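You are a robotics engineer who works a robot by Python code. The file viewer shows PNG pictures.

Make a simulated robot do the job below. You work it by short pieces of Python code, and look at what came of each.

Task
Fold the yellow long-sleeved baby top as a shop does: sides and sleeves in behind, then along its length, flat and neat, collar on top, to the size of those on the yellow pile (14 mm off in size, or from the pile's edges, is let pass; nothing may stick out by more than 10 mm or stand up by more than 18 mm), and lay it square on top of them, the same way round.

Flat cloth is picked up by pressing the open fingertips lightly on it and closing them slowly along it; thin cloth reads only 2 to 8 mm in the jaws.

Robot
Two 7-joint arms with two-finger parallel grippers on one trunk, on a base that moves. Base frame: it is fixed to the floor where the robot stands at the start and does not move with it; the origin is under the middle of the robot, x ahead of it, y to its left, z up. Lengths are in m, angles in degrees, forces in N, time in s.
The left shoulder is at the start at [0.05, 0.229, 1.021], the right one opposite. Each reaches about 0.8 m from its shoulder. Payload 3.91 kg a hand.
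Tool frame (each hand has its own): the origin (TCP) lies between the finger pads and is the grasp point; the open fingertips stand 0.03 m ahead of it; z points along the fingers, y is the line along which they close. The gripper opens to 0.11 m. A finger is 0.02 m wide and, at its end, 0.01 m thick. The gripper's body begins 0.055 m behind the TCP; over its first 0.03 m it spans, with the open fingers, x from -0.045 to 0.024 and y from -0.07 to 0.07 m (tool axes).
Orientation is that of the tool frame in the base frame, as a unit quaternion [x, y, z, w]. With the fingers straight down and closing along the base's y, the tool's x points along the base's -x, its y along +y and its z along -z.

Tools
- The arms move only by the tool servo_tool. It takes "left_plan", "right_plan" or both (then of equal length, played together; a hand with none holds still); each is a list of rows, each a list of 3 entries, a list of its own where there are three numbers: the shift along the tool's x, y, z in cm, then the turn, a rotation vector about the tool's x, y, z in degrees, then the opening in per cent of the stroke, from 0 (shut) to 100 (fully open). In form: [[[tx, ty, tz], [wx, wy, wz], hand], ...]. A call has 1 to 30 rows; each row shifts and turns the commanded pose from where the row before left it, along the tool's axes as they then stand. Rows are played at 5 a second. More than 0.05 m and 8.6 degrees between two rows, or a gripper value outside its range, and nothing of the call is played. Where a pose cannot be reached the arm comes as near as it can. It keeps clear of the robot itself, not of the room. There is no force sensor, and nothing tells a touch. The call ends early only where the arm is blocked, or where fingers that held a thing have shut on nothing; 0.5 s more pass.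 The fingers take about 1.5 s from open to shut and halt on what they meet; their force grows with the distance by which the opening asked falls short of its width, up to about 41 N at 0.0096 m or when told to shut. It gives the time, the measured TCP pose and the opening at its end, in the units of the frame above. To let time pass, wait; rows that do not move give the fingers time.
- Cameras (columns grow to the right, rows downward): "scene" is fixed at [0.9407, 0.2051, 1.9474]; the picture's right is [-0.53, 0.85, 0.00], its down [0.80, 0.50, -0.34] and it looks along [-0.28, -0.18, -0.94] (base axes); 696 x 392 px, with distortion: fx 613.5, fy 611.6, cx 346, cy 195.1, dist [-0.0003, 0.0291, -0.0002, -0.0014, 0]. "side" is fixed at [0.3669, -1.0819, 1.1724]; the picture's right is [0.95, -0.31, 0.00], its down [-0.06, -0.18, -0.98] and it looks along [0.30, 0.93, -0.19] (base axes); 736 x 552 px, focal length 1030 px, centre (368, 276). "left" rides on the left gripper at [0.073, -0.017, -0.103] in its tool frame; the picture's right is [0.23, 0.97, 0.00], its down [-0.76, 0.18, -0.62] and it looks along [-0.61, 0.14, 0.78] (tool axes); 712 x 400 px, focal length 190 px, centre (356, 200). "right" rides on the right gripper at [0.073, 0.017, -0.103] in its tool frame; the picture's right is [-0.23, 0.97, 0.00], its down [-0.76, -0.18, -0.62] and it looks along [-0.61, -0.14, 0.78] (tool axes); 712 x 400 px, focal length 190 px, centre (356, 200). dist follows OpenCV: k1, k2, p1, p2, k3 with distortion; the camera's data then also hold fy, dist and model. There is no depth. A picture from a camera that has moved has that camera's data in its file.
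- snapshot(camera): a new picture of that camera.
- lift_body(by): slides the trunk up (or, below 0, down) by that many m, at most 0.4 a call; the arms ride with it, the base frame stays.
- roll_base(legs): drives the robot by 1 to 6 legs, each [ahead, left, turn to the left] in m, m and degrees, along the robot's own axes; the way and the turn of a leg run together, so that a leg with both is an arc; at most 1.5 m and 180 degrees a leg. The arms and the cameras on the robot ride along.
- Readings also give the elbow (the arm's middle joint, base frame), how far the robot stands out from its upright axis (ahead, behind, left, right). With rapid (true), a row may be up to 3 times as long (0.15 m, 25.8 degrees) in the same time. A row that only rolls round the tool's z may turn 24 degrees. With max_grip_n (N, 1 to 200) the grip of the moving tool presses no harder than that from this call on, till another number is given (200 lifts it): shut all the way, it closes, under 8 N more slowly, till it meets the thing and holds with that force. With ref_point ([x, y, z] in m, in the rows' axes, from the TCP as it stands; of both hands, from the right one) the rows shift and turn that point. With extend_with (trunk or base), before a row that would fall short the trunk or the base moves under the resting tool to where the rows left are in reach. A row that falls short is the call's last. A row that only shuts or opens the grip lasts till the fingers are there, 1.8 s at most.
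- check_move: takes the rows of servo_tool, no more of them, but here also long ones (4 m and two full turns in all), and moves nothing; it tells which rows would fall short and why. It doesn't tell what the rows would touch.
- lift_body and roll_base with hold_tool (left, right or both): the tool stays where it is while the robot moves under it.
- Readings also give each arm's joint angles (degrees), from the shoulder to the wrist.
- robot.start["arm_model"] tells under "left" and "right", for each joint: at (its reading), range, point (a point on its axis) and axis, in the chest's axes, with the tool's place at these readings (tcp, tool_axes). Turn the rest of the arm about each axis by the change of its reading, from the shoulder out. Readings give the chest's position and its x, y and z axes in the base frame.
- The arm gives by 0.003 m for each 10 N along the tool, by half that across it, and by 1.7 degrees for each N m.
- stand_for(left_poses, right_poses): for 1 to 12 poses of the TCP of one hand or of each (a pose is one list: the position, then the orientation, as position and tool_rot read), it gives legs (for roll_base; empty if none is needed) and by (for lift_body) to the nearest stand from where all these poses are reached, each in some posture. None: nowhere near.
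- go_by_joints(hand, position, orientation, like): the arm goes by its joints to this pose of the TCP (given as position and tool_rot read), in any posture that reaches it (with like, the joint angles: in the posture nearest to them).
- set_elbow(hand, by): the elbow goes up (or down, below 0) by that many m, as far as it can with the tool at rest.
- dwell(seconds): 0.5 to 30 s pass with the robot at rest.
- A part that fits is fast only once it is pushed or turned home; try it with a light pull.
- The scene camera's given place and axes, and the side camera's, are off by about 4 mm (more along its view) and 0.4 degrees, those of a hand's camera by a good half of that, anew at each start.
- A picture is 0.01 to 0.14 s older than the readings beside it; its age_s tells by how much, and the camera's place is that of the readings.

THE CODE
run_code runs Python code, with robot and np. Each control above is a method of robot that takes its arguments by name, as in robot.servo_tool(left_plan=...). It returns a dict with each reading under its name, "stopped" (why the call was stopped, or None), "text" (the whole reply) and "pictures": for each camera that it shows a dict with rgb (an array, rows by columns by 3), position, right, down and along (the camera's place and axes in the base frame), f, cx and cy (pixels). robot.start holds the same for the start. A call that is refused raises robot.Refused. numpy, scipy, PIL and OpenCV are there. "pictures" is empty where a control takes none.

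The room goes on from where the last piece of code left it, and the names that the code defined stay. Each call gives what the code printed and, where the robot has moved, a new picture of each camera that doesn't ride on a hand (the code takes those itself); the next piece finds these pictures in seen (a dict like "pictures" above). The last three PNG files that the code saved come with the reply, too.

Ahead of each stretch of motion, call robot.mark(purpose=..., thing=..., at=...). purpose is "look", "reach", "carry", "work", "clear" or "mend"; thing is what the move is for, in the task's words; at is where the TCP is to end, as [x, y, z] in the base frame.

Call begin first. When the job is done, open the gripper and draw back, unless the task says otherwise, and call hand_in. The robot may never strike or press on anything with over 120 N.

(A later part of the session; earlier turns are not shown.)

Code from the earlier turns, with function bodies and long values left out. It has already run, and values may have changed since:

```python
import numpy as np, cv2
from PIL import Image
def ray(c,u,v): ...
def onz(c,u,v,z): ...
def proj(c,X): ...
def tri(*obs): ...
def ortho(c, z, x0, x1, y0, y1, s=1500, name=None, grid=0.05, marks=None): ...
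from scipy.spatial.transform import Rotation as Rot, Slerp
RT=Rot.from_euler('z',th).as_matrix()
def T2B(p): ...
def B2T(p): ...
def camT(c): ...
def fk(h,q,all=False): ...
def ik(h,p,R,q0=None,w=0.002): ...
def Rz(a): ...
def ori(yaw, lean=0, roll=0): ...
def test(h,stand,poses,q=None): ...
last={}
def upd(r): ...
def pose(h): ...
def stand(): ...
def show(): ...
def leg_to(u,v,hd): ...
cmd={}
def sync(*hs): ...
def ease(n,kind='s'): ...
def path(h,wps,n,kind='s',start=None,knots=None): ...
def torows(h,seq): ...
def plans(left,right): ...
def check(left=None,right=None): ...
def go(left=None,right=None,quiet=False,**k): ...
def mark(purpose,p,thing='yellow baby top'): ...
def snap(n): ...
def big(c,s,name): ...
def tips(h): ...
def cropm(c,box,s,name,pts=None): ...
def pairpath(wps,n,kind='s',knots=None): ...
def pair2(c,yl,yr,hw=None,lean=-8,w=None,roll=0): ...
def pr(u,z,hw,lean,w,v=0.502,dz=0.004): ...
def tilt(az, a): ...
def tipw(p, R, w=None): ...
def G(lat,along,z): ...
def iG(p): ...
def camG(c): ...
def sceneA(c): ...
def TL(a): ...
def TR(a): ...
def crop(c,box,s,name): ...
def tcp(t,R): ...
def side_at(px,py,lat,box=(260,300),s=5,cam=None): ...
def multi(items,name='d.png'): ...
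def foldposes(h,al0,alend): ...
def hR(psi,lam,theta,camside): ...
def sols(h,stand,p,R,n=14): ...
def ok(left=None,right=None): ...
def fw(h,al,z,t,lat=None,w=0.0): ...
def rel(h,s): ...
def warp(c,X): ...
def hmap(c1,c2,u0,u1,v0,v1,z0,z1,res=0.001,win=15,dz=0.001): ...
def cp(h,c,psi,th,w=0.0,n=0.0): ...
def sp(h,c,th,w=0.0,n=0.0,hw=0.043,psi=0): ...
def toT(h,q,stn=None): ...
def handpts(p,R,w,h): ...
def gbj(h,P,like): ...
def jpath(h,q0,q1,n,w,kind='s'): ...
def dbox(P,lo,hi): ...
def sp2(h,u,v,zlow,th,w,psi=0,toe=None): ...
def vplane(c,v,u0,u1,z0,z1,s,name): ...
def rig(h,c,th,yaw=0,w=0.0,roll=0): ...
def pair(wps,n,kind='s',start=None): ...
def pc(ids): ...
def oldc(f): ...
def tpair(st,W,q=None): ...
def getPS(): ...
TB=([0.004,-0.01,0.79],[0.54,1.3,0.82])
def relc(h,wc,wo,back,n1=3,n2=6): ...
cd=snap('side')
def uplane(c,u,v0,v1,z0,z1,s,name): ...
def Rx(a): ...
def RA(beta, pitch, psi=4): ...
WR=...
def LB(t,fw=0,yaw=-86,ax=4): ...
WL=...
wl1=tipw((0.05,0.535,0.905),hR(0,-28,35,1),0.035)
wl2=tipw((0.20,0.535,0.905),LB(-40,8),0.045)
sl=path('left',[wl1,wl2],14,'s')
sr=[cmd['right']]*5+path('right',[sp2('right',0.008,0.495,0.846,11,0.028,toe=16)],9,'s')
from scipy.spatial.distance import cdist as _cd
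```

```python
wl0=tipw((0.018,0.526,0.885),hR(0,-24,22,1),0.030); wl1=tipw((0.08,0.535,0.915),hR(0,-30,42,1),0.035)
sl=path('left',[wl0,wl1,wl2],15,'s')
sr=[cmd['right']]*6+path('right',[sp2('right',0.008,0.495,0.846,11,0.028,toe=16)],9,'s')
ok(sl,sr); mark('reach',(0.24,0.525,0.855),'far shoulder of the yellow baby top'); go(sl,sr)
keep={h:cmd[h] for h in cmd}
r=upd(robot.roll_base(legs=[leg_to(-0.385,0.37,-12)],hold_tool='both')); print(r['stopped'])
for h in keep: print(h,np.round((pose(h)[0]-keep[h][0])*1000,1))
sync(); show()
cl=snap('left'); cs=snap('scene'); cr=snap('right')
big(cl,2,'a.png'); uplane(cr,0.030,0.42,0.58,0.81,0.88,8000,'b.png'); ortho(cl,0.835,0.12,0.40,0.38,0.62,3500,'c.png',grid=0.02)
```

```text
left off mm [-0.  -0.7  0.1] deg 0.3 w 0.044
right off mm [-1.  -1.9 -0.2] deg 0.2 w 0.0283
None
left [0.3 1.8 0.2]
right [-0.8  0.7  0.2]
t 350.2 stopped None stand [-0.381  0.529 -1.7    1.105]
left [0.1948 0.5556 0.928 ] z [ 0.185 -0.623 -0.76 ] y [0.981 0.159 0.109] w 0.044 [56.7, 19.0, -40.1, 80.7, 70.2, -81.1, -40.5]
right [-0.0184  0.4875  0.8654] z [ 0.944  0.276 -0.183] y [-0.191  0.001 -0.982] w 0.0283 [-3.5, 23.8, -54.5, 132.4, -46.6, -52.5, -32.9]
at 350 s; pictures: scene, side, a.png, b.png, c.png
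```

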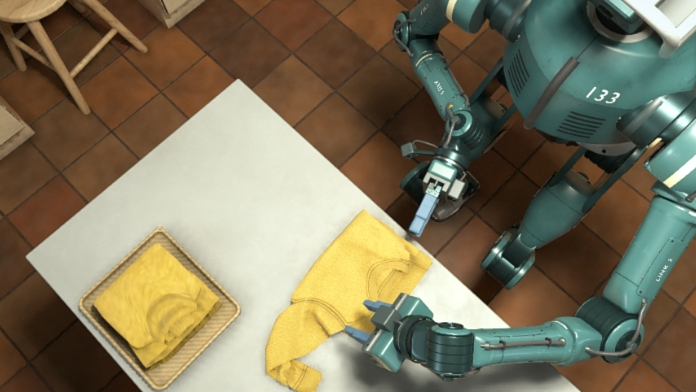

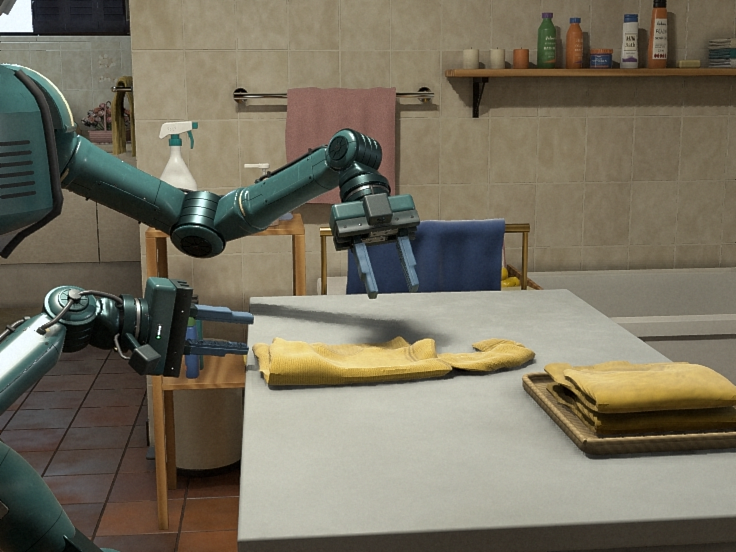

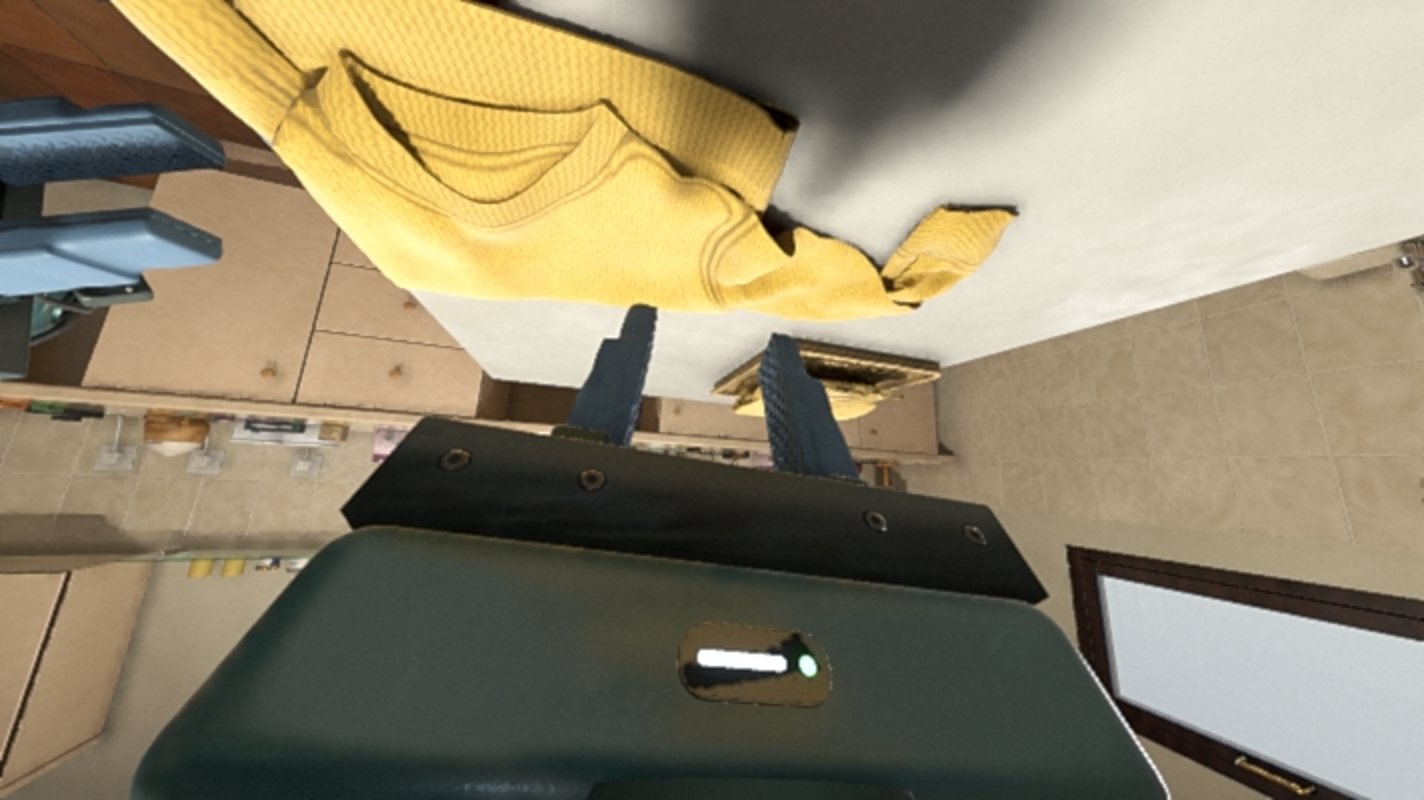

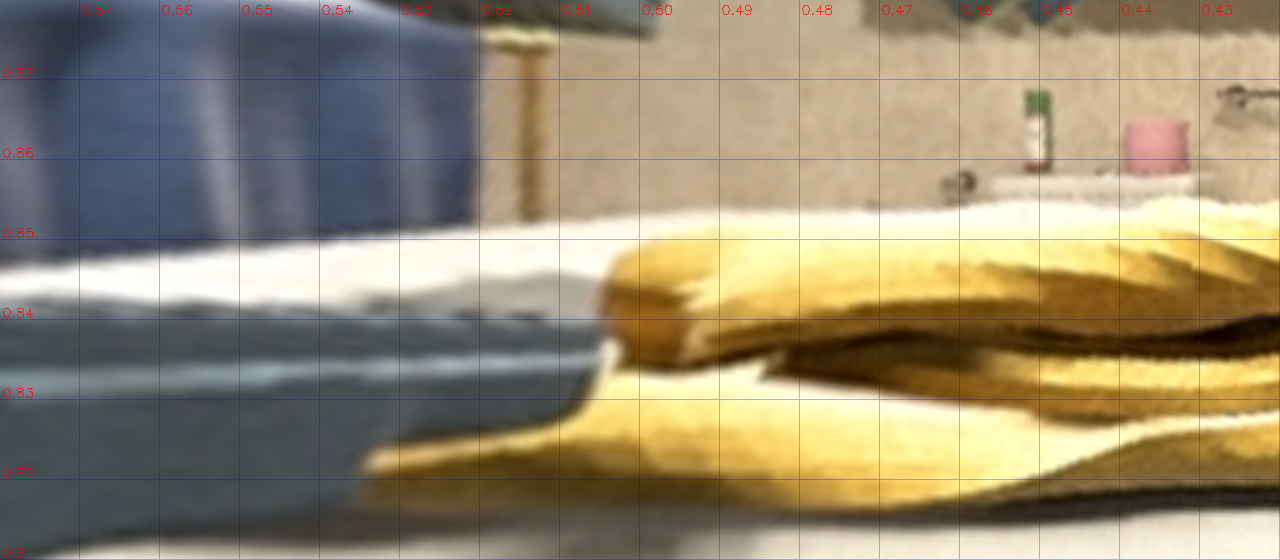

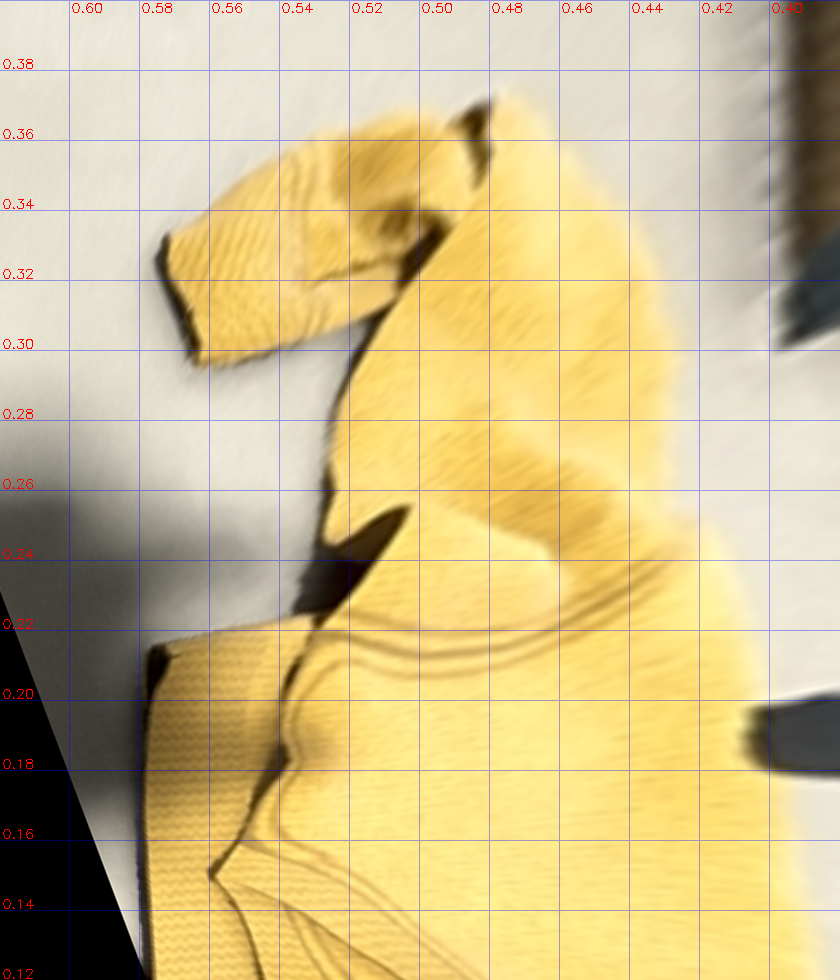

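```python
print(r['text'][:1500])
print('ridge',tri((cl,794/2,255/2),(cd,432,339)))
res=robot.stand_for(left_poses=[list(T2B(w[0]))+list(Rot.from_matrix(RT@w[1]).as_quat()) for w in WL],right_poses=[list(T2B(w[0]))+list(Rot.from_matrix(RT@w[1]).as_quat()) for w in WR])
print(res['text'])
```

```text
clock: 350.2
left_position: [0.8082, 0.1644, 0.928]
left_tool_rot: [0.693, 0.633, -0.213, 0.273]
left_grip_width: 0.044
left_joint angles: [56.7, 19.0, -40.1, 80.7, 70.2, -81.1, -40.5]
left_elbow: [0.6149, 0.4939, 0.9551]
right_position: [0.5855, 0.1425, 0.8654]
right_tool_rot: [0.549, -0.539, 0.422, -0.48]
right_grip_width: 0.0283
right_joint angles: [-3.5, 23.8, -54.5, 132.4, -46.6, -52.5, -32.9]
right_elbow: [0.201, -0.081, 0.8149]
trunk travel left (down, up): [-0.325, 0.178]
robot x, y, heading: [0.2392, 0.2589, -13.8]
stands out: [0.62, 0.3, 0.39, 0.41]
chest position: [0.2405, 0.2596, 1.1052]
chest axes: [[0.9704, -0.2415, 0.0], [0.2415, 0.9704, -0.0003], [0.0, 0.0003, 1.0]]
cut short: leg 1
ridge (array([0.24207126, 0.52146139, 0.84387   ]), [0.0056100376153945895, 0.005610037615394538])
legs: [[0.075, 0.075, 0.0], [0.0, 0.0, -60.0]]
by: 0.0
at 350 s; pictures: scene, side
```

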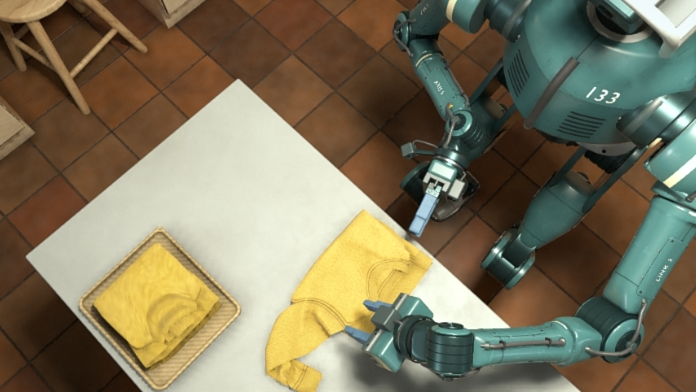

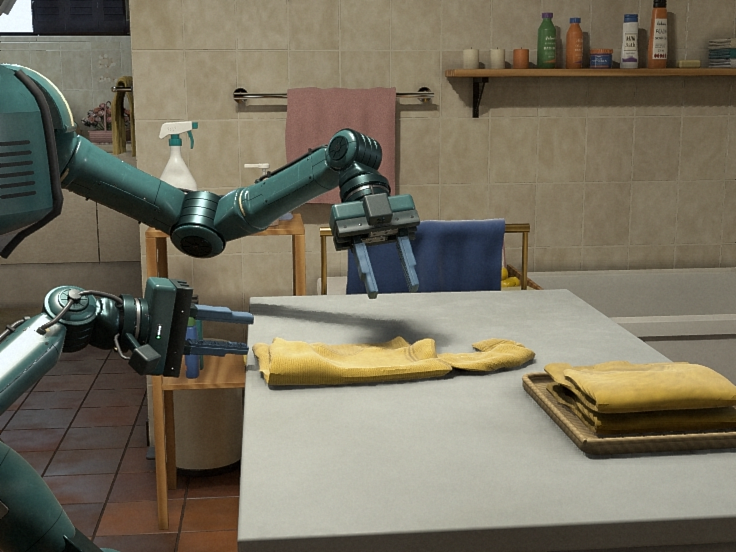

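```python
def emuT(st):
    s0=stand(); Rm=Rz(s0[2]-st[2])
    return lambda P:(Rm@(P[0]-np.array([st[0],st[1],st[3]]))+np.array([s0[0],s0[1],s0[3]]),Rm@P[1],P[2] if P[2] is not None else 0.0)
def emu(st,L=None,R=None,via=3):
    f=emuT(st); out={}
    for h,S_ in(('left',L),('right',R)):
        if S_: out[h]=path(h,[f(cmd[h])],via,'l')+[f(p) for p in S_]
    t=robot.check_move(**plans(out.get('left'),out.get('right')))['text']; print(st,t[:600]); return t
def mkR(toe):
    return [tipw((0.02,0.50,0.845),RA(0,12,4+toe)),tipw((0.05,0.512,0.84),RA(0,12,4+toe)),tipw((0.054,0.48,0.905),RA(40,6,4+toe*0.75)),tipw((0.058,0.39,0.94),RA(90,4,4)),tipw((0.061,0.30,0.905),RA(135,8,4-toe*0.7)),tipw((0.063,0.263,0.838),RA(172,15,4-toe))]
WL=[tipw((0.22,0.52,0.87),LB(-42,0)),tipw((0.24,0.505,0.832),LB(-42,0)),tipw((0.243,0.48,0.885),LB(-25,5)),tipw((0.248,0.412,0.912),LB(-3,14)),tipw((0.253,0.35,0.885),LB(8,22)),tipw((0.255,0.32,0.84),LB(13,26))]
for st in[(-0.41,0.36,-12,1.106),(-0.41,0.40,-25,1.106),(-0.40,0.36,-12,1.18)]:
    emu(st,WL,mkR(24))
```

```text
(-0.41, 0.36, -12, 1.106) every row is in reach
(-0.41, 0.4, -25, 1.106) every row is in reach
(-0.4, 0.36, -12, 1.18) every row is in reach
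at 350 s; pictures: scene, side
```

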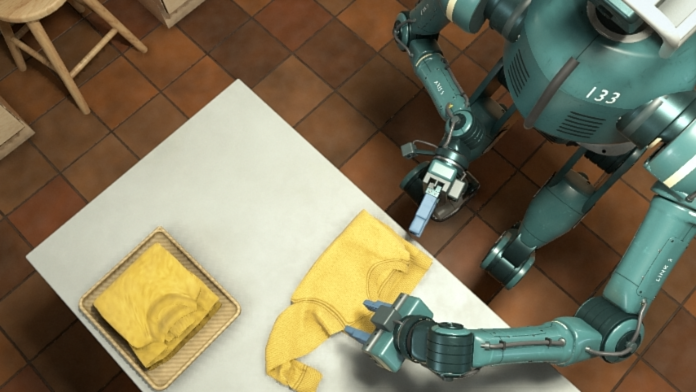

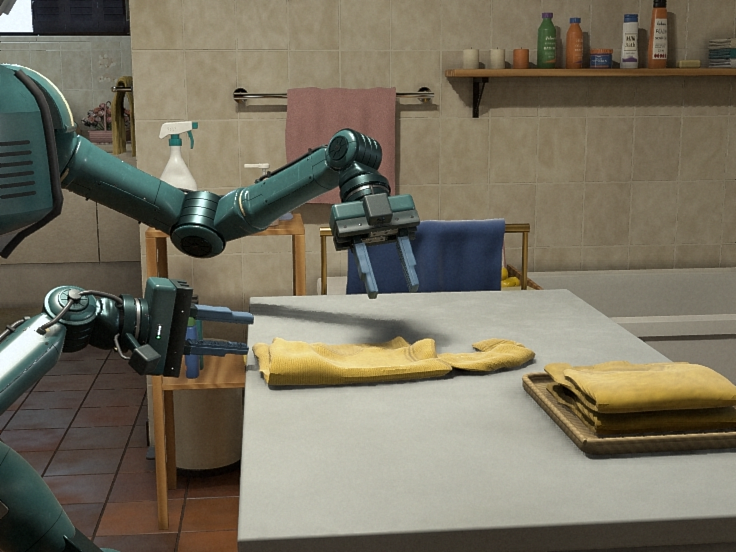

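```python
sr=path('right',[sp2('right',0.016,0.506,0.847,12,0.026,toe=28)],5,'s')
ok(None,sr); mark('reach',(0.025,0.498,0.845),'near shoulder of the yellow baby top'); go(None,sr)
keep={h:cmd[h] for h in cmd}
r=upd(robot.roll_base(legs=[leg_to(-0.415,0.375,-17)],hold_tool='both')); print(r['stopped'],r.get('cut short'))
for h in keep: print(h,np.round((pose(h)[0]-keep[h][0])*1000,1))
sync(); show()
cl=snap('left'); cs=snap('scene'); cr=snap('right')
uplane(cr,0.031,0.42,0.58,0.81,0.88,8000,'b.png'); ortho(sceneA(cs),0.845,-0.04,0.14,0.40,0.60,5000,'c.png',grid=0.02); crop(cr,(250,20,450,230),5,'a.png')
```

```text
right off mm [ 0.7 -0.3  0.6] deg 0.2 w 0.0253
None leg 1
left [-0.2 -4.1 -0.2]
right [ 0.3 -3.8  0.3]
t 355.1 stopped None stand [ -0.405   0.398 -14.5     1.105]
left [0.1945 0.5514 0.9278] z [ 0.186 -0.625 -0.758] y [0.981 0.156 0.113] w 0.044 [42.0, 48.4, -21.7, 88.8, 84.0, -83.2, -50.0]
right [-0.0069  0.4881  0.8655] z [ 0.867  0.464 -0.182] y [-0.208  0.004 -0.978] w 0.0253 [15.2, 0.8, -68.1, 107.2, -30.6, -44.0, -41.2]
at 355 s; pictures: scene, side, b.png, c.png, a.png
```

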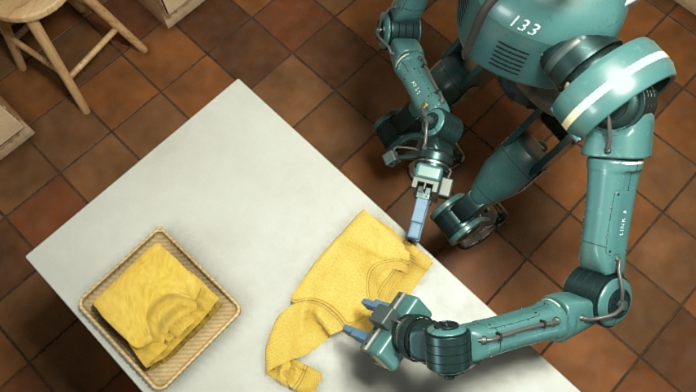

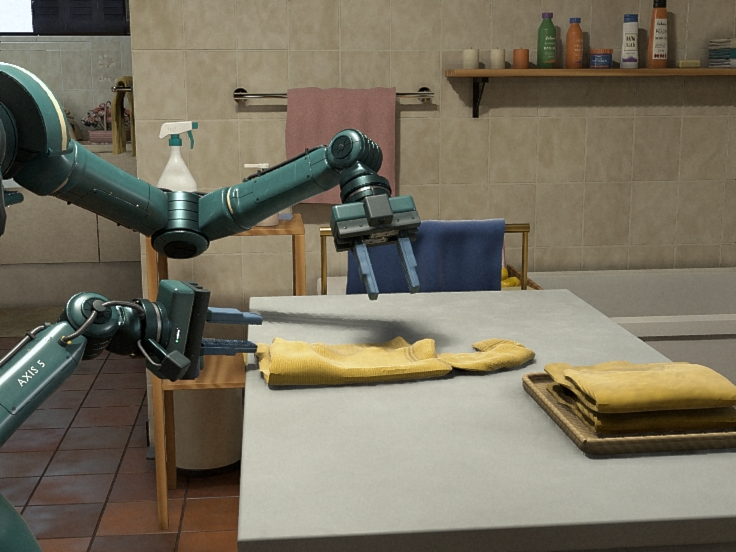

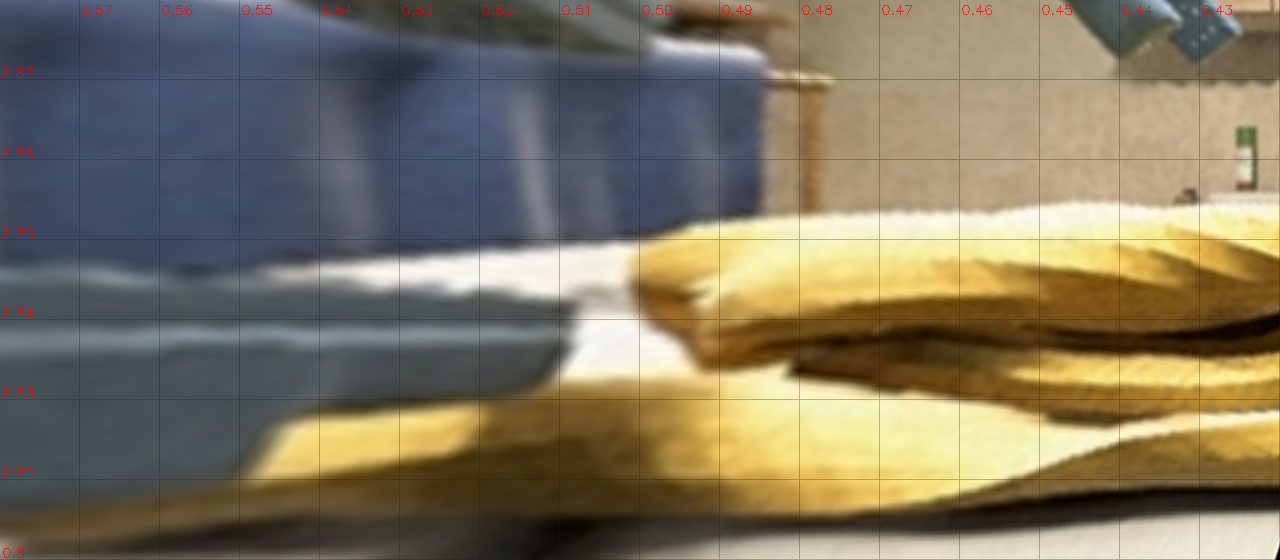

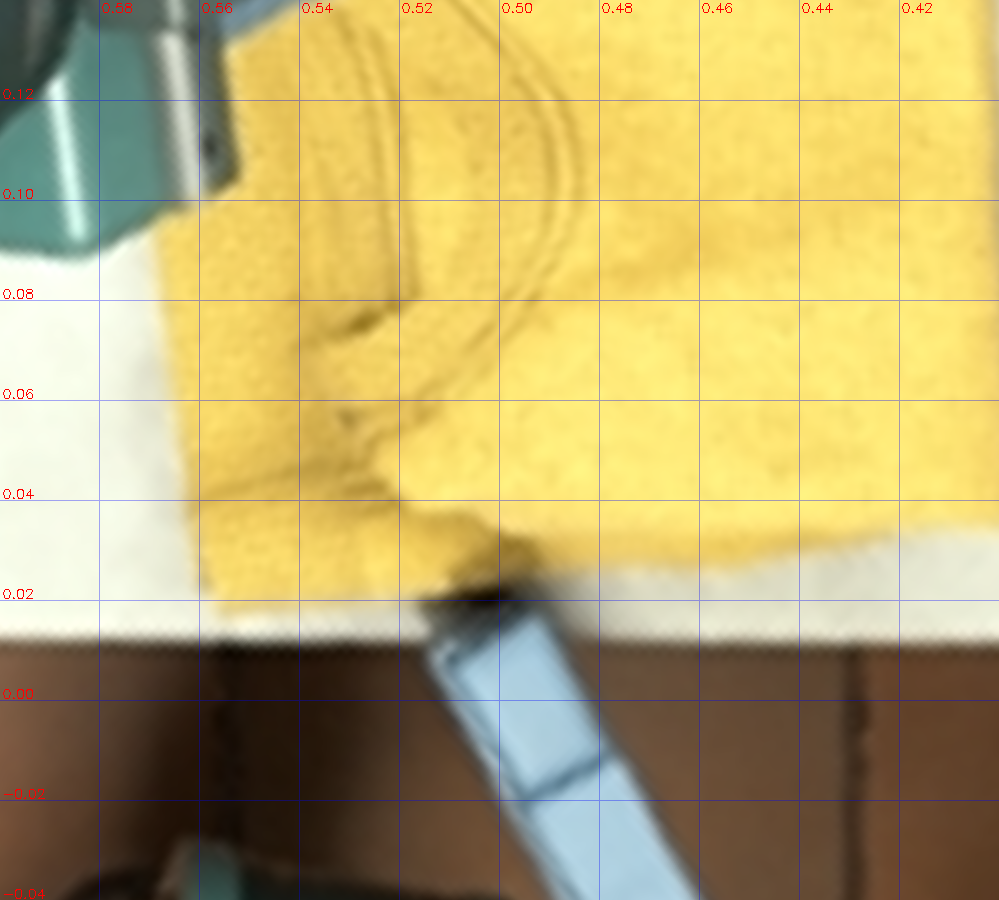

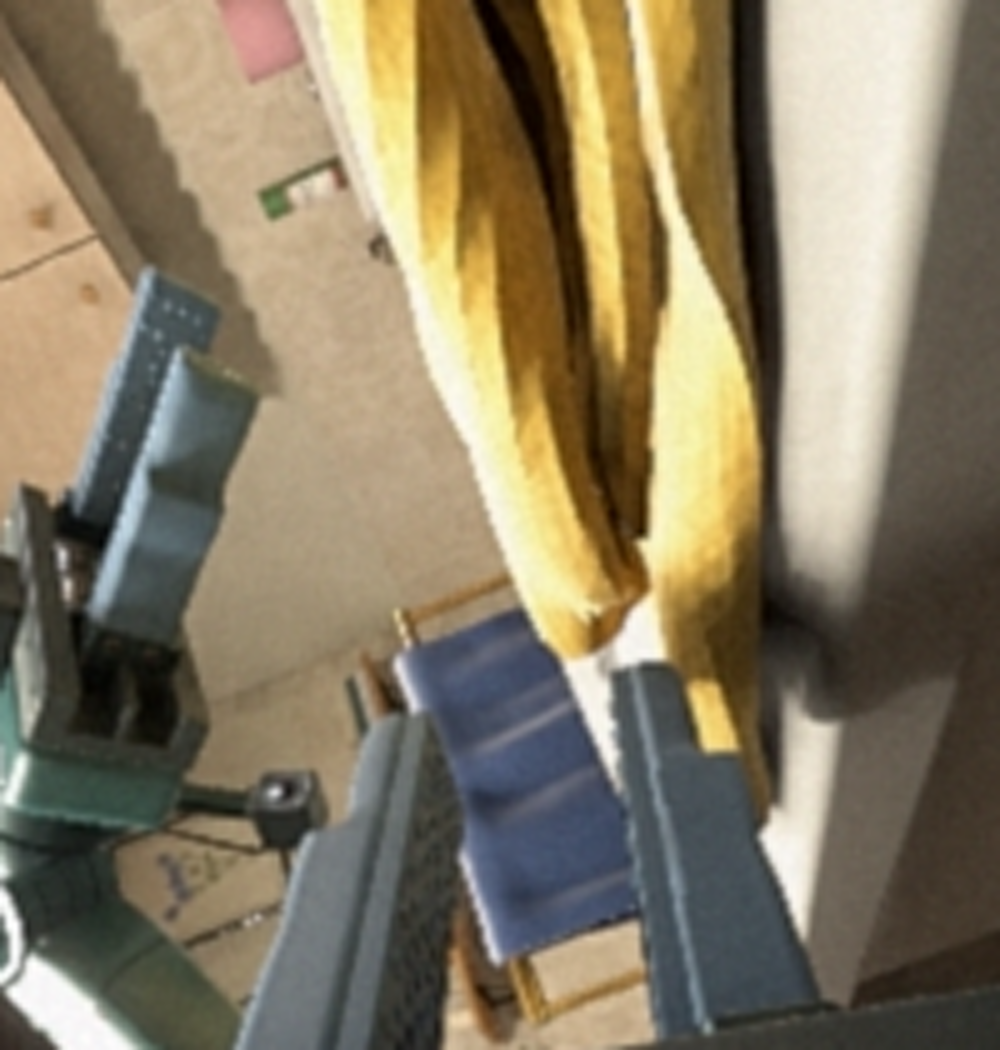

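```python
check([(p,R,0.0) for p,R,_ in WL],[(p,R,0.0) for p,R,_ in mkR(24)])
sr=path('right',[sp2('right',0.0225,0.492,0.8385,12,0.026,toe=28),sp2('right',0.028,0.494,0.8348,12,0.027,toe=28),sp2('right',0.054,0.503,0.8358,13,0.029,toe=28)],11,'l',knots=[0.3,0.5,1])
sl=path('left',[tipw((0.241,0.525,0.872),LB(-42,0),0.036)],11,'s')
print(dbox(handpts(*sr[-1],'right'),*TB))
ok(sl,sr); go(sl,sr)
cl=snap('left'); cs=snap('scene'); cr=snap('right')
crop(cl,(200,20,500,230),4,'b.png'); ortho(sceneA(cs),0.845,-0.04,0.14,0.40,0.60,5000,'c.png',grid=0.02); crop(cr,(250,20,450,230),5,'a.png')
```

```text
left_plan 6 max step cm 8.5 deg 23.7
right_plan 6 max step cm 8.8 deg 54.4
every row is in reach
0.0011027378626752293
left off mm [-0.3 -0.5 -0.2] deg 0.1 w 0.035
right off mm [-0.4 -0.1 -0.7] deg 0.2 w 0.0283
at 358 s; pictures: scene, side, b.png, c.png, a.png
```

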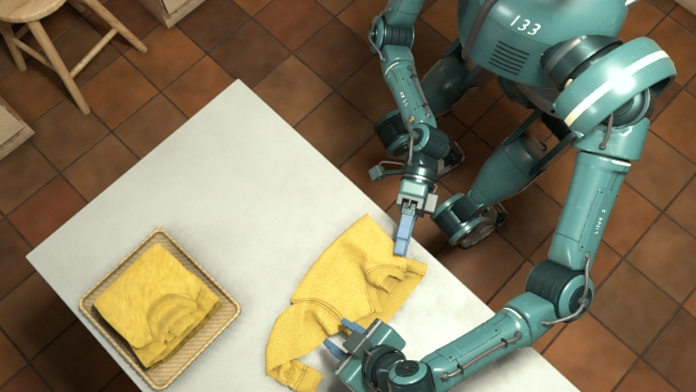

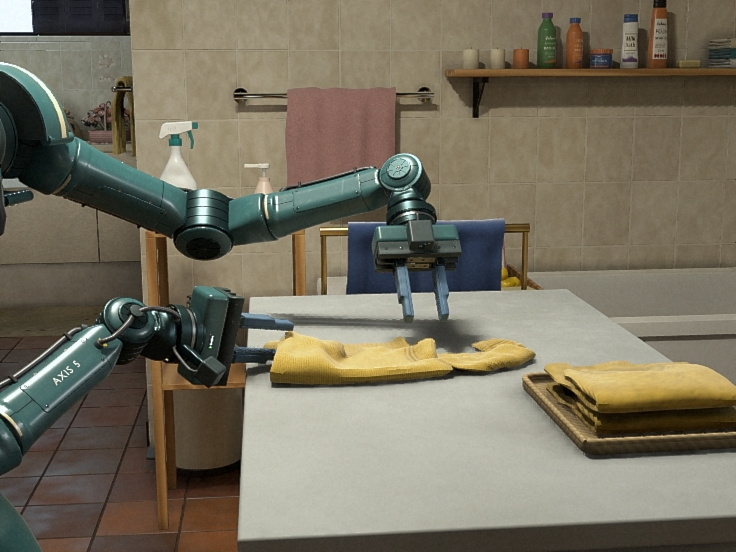

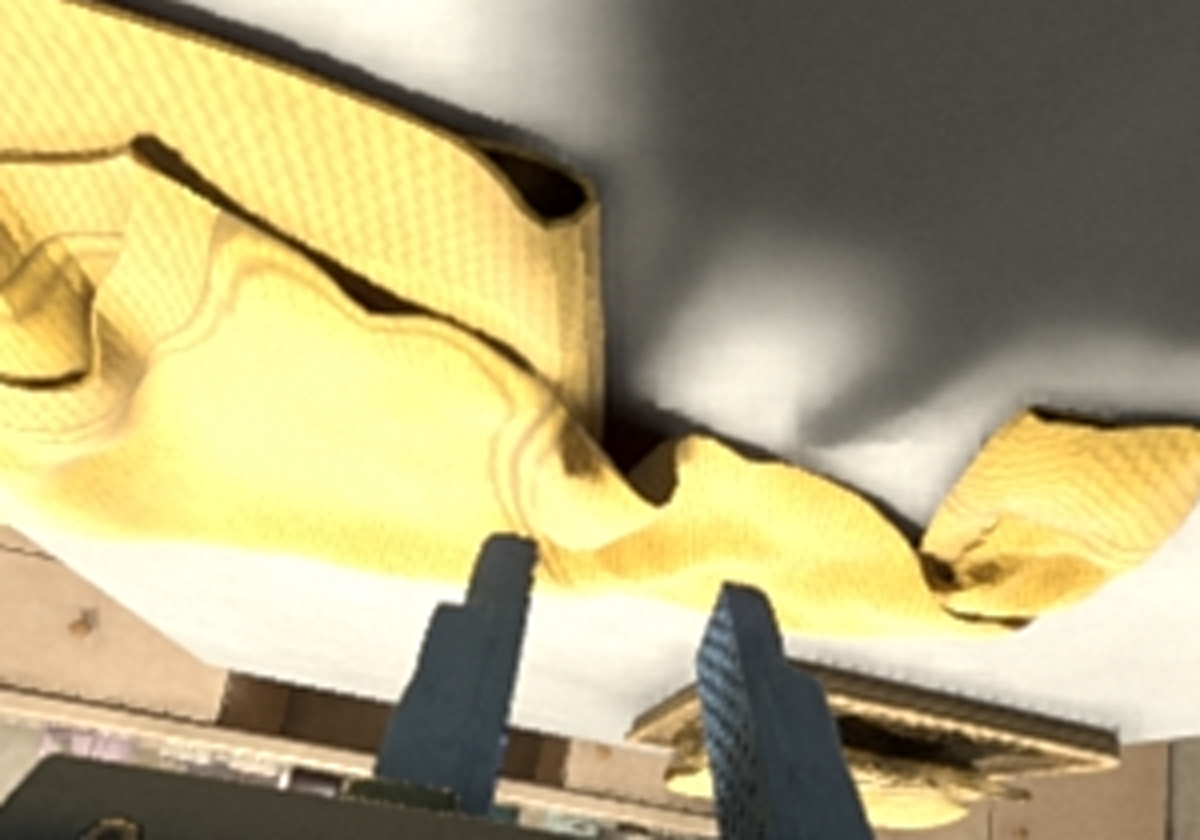

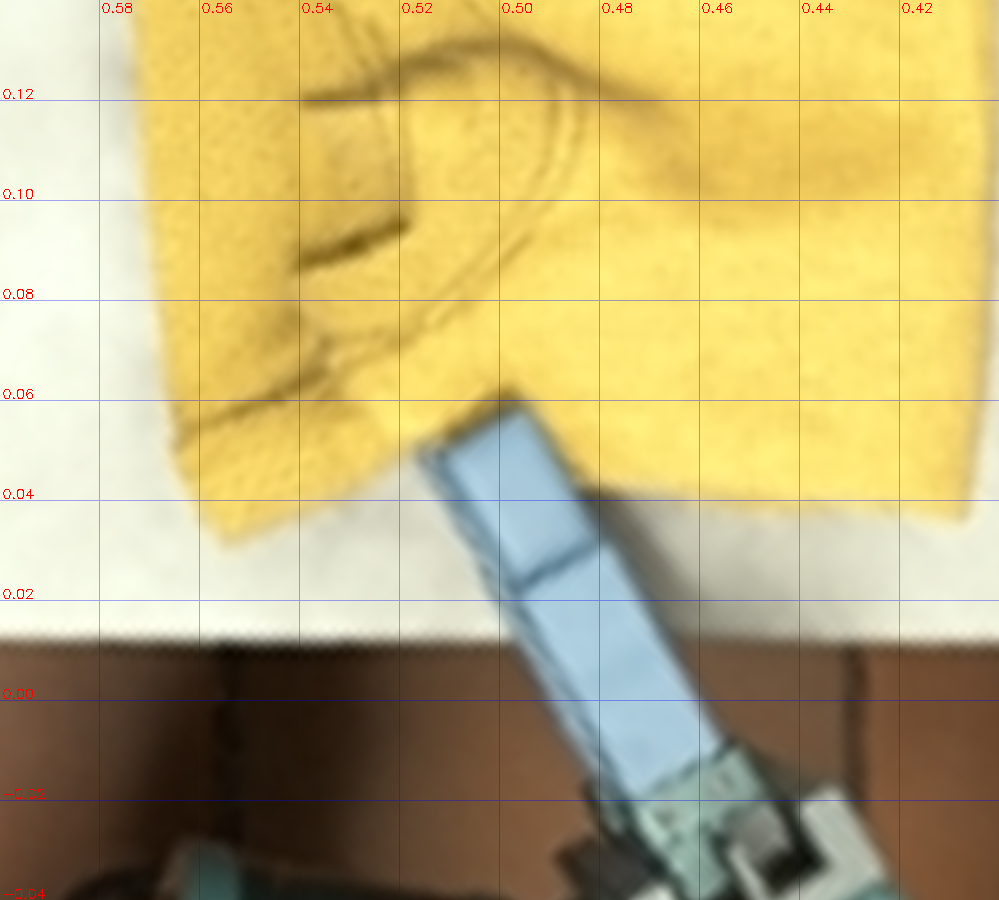

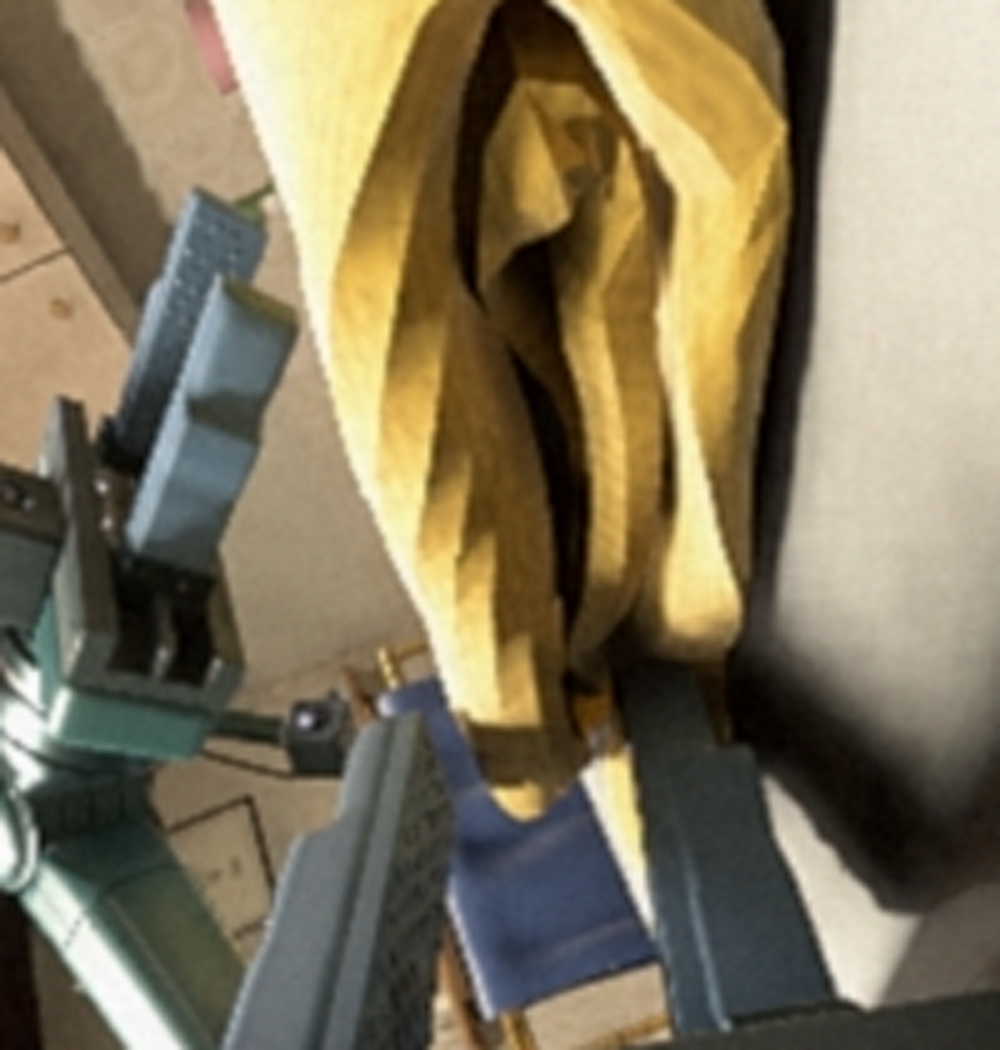

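```python
def toolplane(c,h,x,name,z0=-0.02,z1=0.07,y0=-0.04,y1=0.04,s=10000):
    p,R=pose(h); sg=1 if R[2,1]>0 else -1
    Y,Zz=np.meshgrid(np.arange(y1,y0,-1/s),np.arange(z0,z1,1/s),indexing='ij')
    X=p+x*R[:,0]+(sg*Y)[...,None]*R[:,1]+Zz[...,None]*R[:,2]
    uv=proj(c,X.reshape(-1,3)).astype(np.float32).reshape(X.shape[:2]+(2,)); im=cv2.remap(np.array(c['rgb']),uv[...,0],uv[...,1],cv2.INTER_CUBIC); ov=im.copy()
    for z in np.arange(z0,z1,0.01): q=int((z-z0)*s); cv2.line(ov,(q,0),(q,im.shape[0]),(0,0,255),1); cv2.putText(im,'%.0f'%((z-0.03)*1000),(q+2,14),0,0.5,(255,0,0),1)
    for y in np.arange(y0,y1,0.01): q=int((y1-y)*s); cv2.line(ov,(0,q),(im.shape[1],q),(0,0,255),1); cv2.putText(im,'%.0f'%(y*1000),(2,q-2),0,0.5,(255,0,0),1)
    Image.fromarray(cv2.addWeighted(ov,0.3,im,0.7,0)).save(name)
toolplane(cr,'right',0.01,'a.png'); toolplane(cr,'right',-0.005,'b.png'); cd=snap('side'); crop(cd,(225,300,345,400),10,'c.png')
print('ridge',tri((cl,200+660/4,20+503/4),(cd,433,339)))
```

```text
ridge (array([0.24223559, 0.51696814, 0.84348817]), [0.0044602290061380384, 0.004460229006137953])
at 358 s; pictures: a.png, b.png, c.png
```

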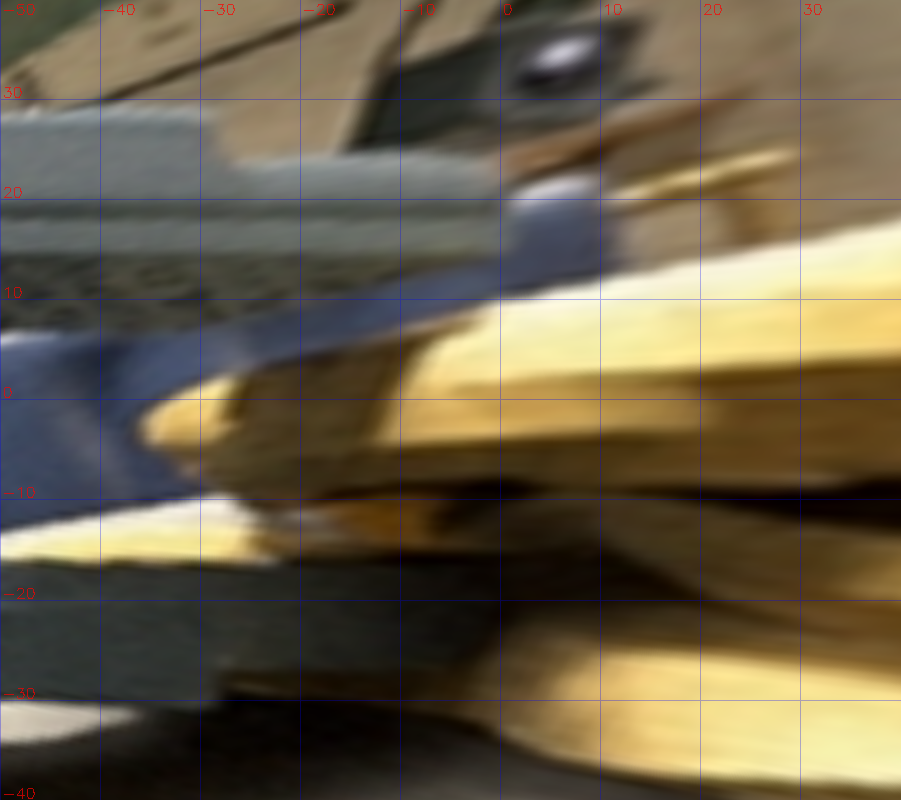

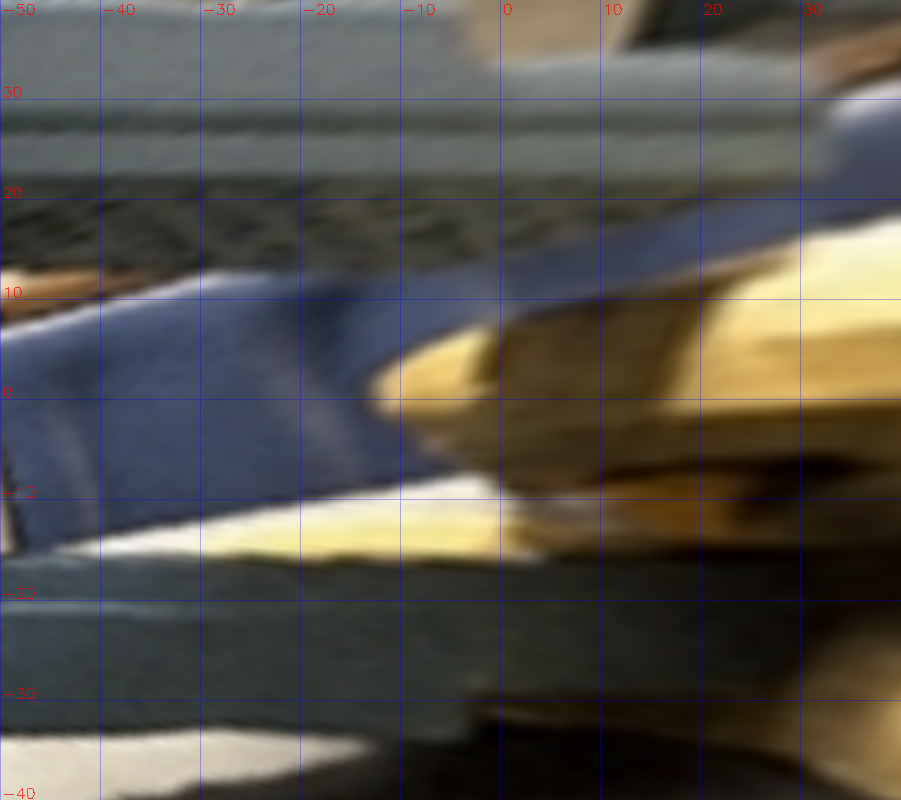

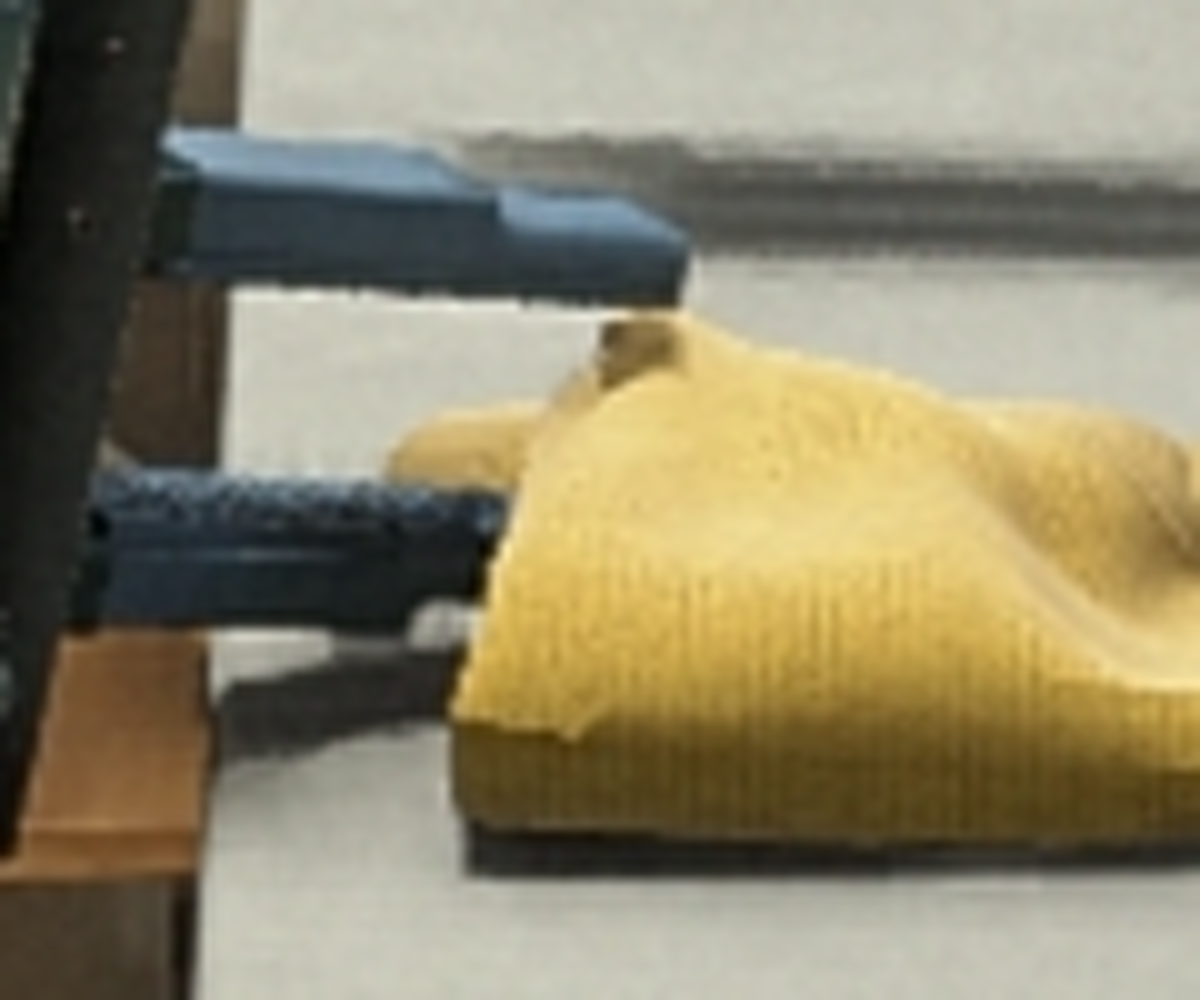

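```python
sr=path('right',[sp2('right',0.058,0.500,0.8362,17,0.027,toe=28)],3,'s')
sr+=path('right',[sp2('right',0.058,0.500,0.8362,17,0.005,toe=28)],6,'l',start=sr[-1]); sr+=[(sr[-1][0],sr[-1][1],0.0)]*2
sl=path('left',[tipw((0.245,0.5095,0.8355),LB(-42,0),0.034)],5,'s'); sl+=path('left',[tipw((0.245,0.5095,0.8355),LB(-42,0),0.0)],6,'l',start=sl[-1])
print(min(dbox(handpts(*a,'right'),*TB) for a in sr),min(dbox(handpts(*a,'left'),*TB) for a in sl))
ok(sl,sr); go(sl,sr); show()
if last['right_grip_width']>0.002:
    p,R,_=cmd['right']; sr=path('right',[(p+np.array([-0.019,-0.005,-0.0005]),R,0.0)],5,'s'); ok(None,sr); go(None,sr)
cl=snap('left'); cs=snap('scene'); cr=snap('right')
crop(cl,(200,20,500,230),4,'b.png'); ortho(sceneA(cs),0.84,-0.04,0.30,0.36,0.60,3500,'c.png',grid=0.02); crop(cr,(250,20,450,230),5,'a.png')
```

```text
0.0011855775709406213 0.008808693936411482
left off mm [-0.2 -0.3  0. ] deg 0.2 w 0.0035
right off mm [-0.5 -0.2 -0.8] deg 0.3 w 0.005
t 362.0 stopped None stand [ -0.405   0.398 -14.5     1.105]
left [0.2434 0.5293 0.8578] z [ 0.044 -0.668 -0.743] y [ 0.998  0.069 -0.003] w 0.0035 [50.3, 36.0, -27.3, 60.6, 83.5, -85.0, -67.3]
right [0.0329 0.4857 0.8455] z [ 0.844  0.472 -0.256] y [-0.292  0.005 -0.956] w 0.005 [21.2, -0.5, -66.1, 99.8, -20.9, -42.6, -41.3]
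right off mm [ 0.1  0.  -1.3] deg 0.3 w 0.005
at 364 s; pictures: scene, side, b.png, c.png, a.png
```

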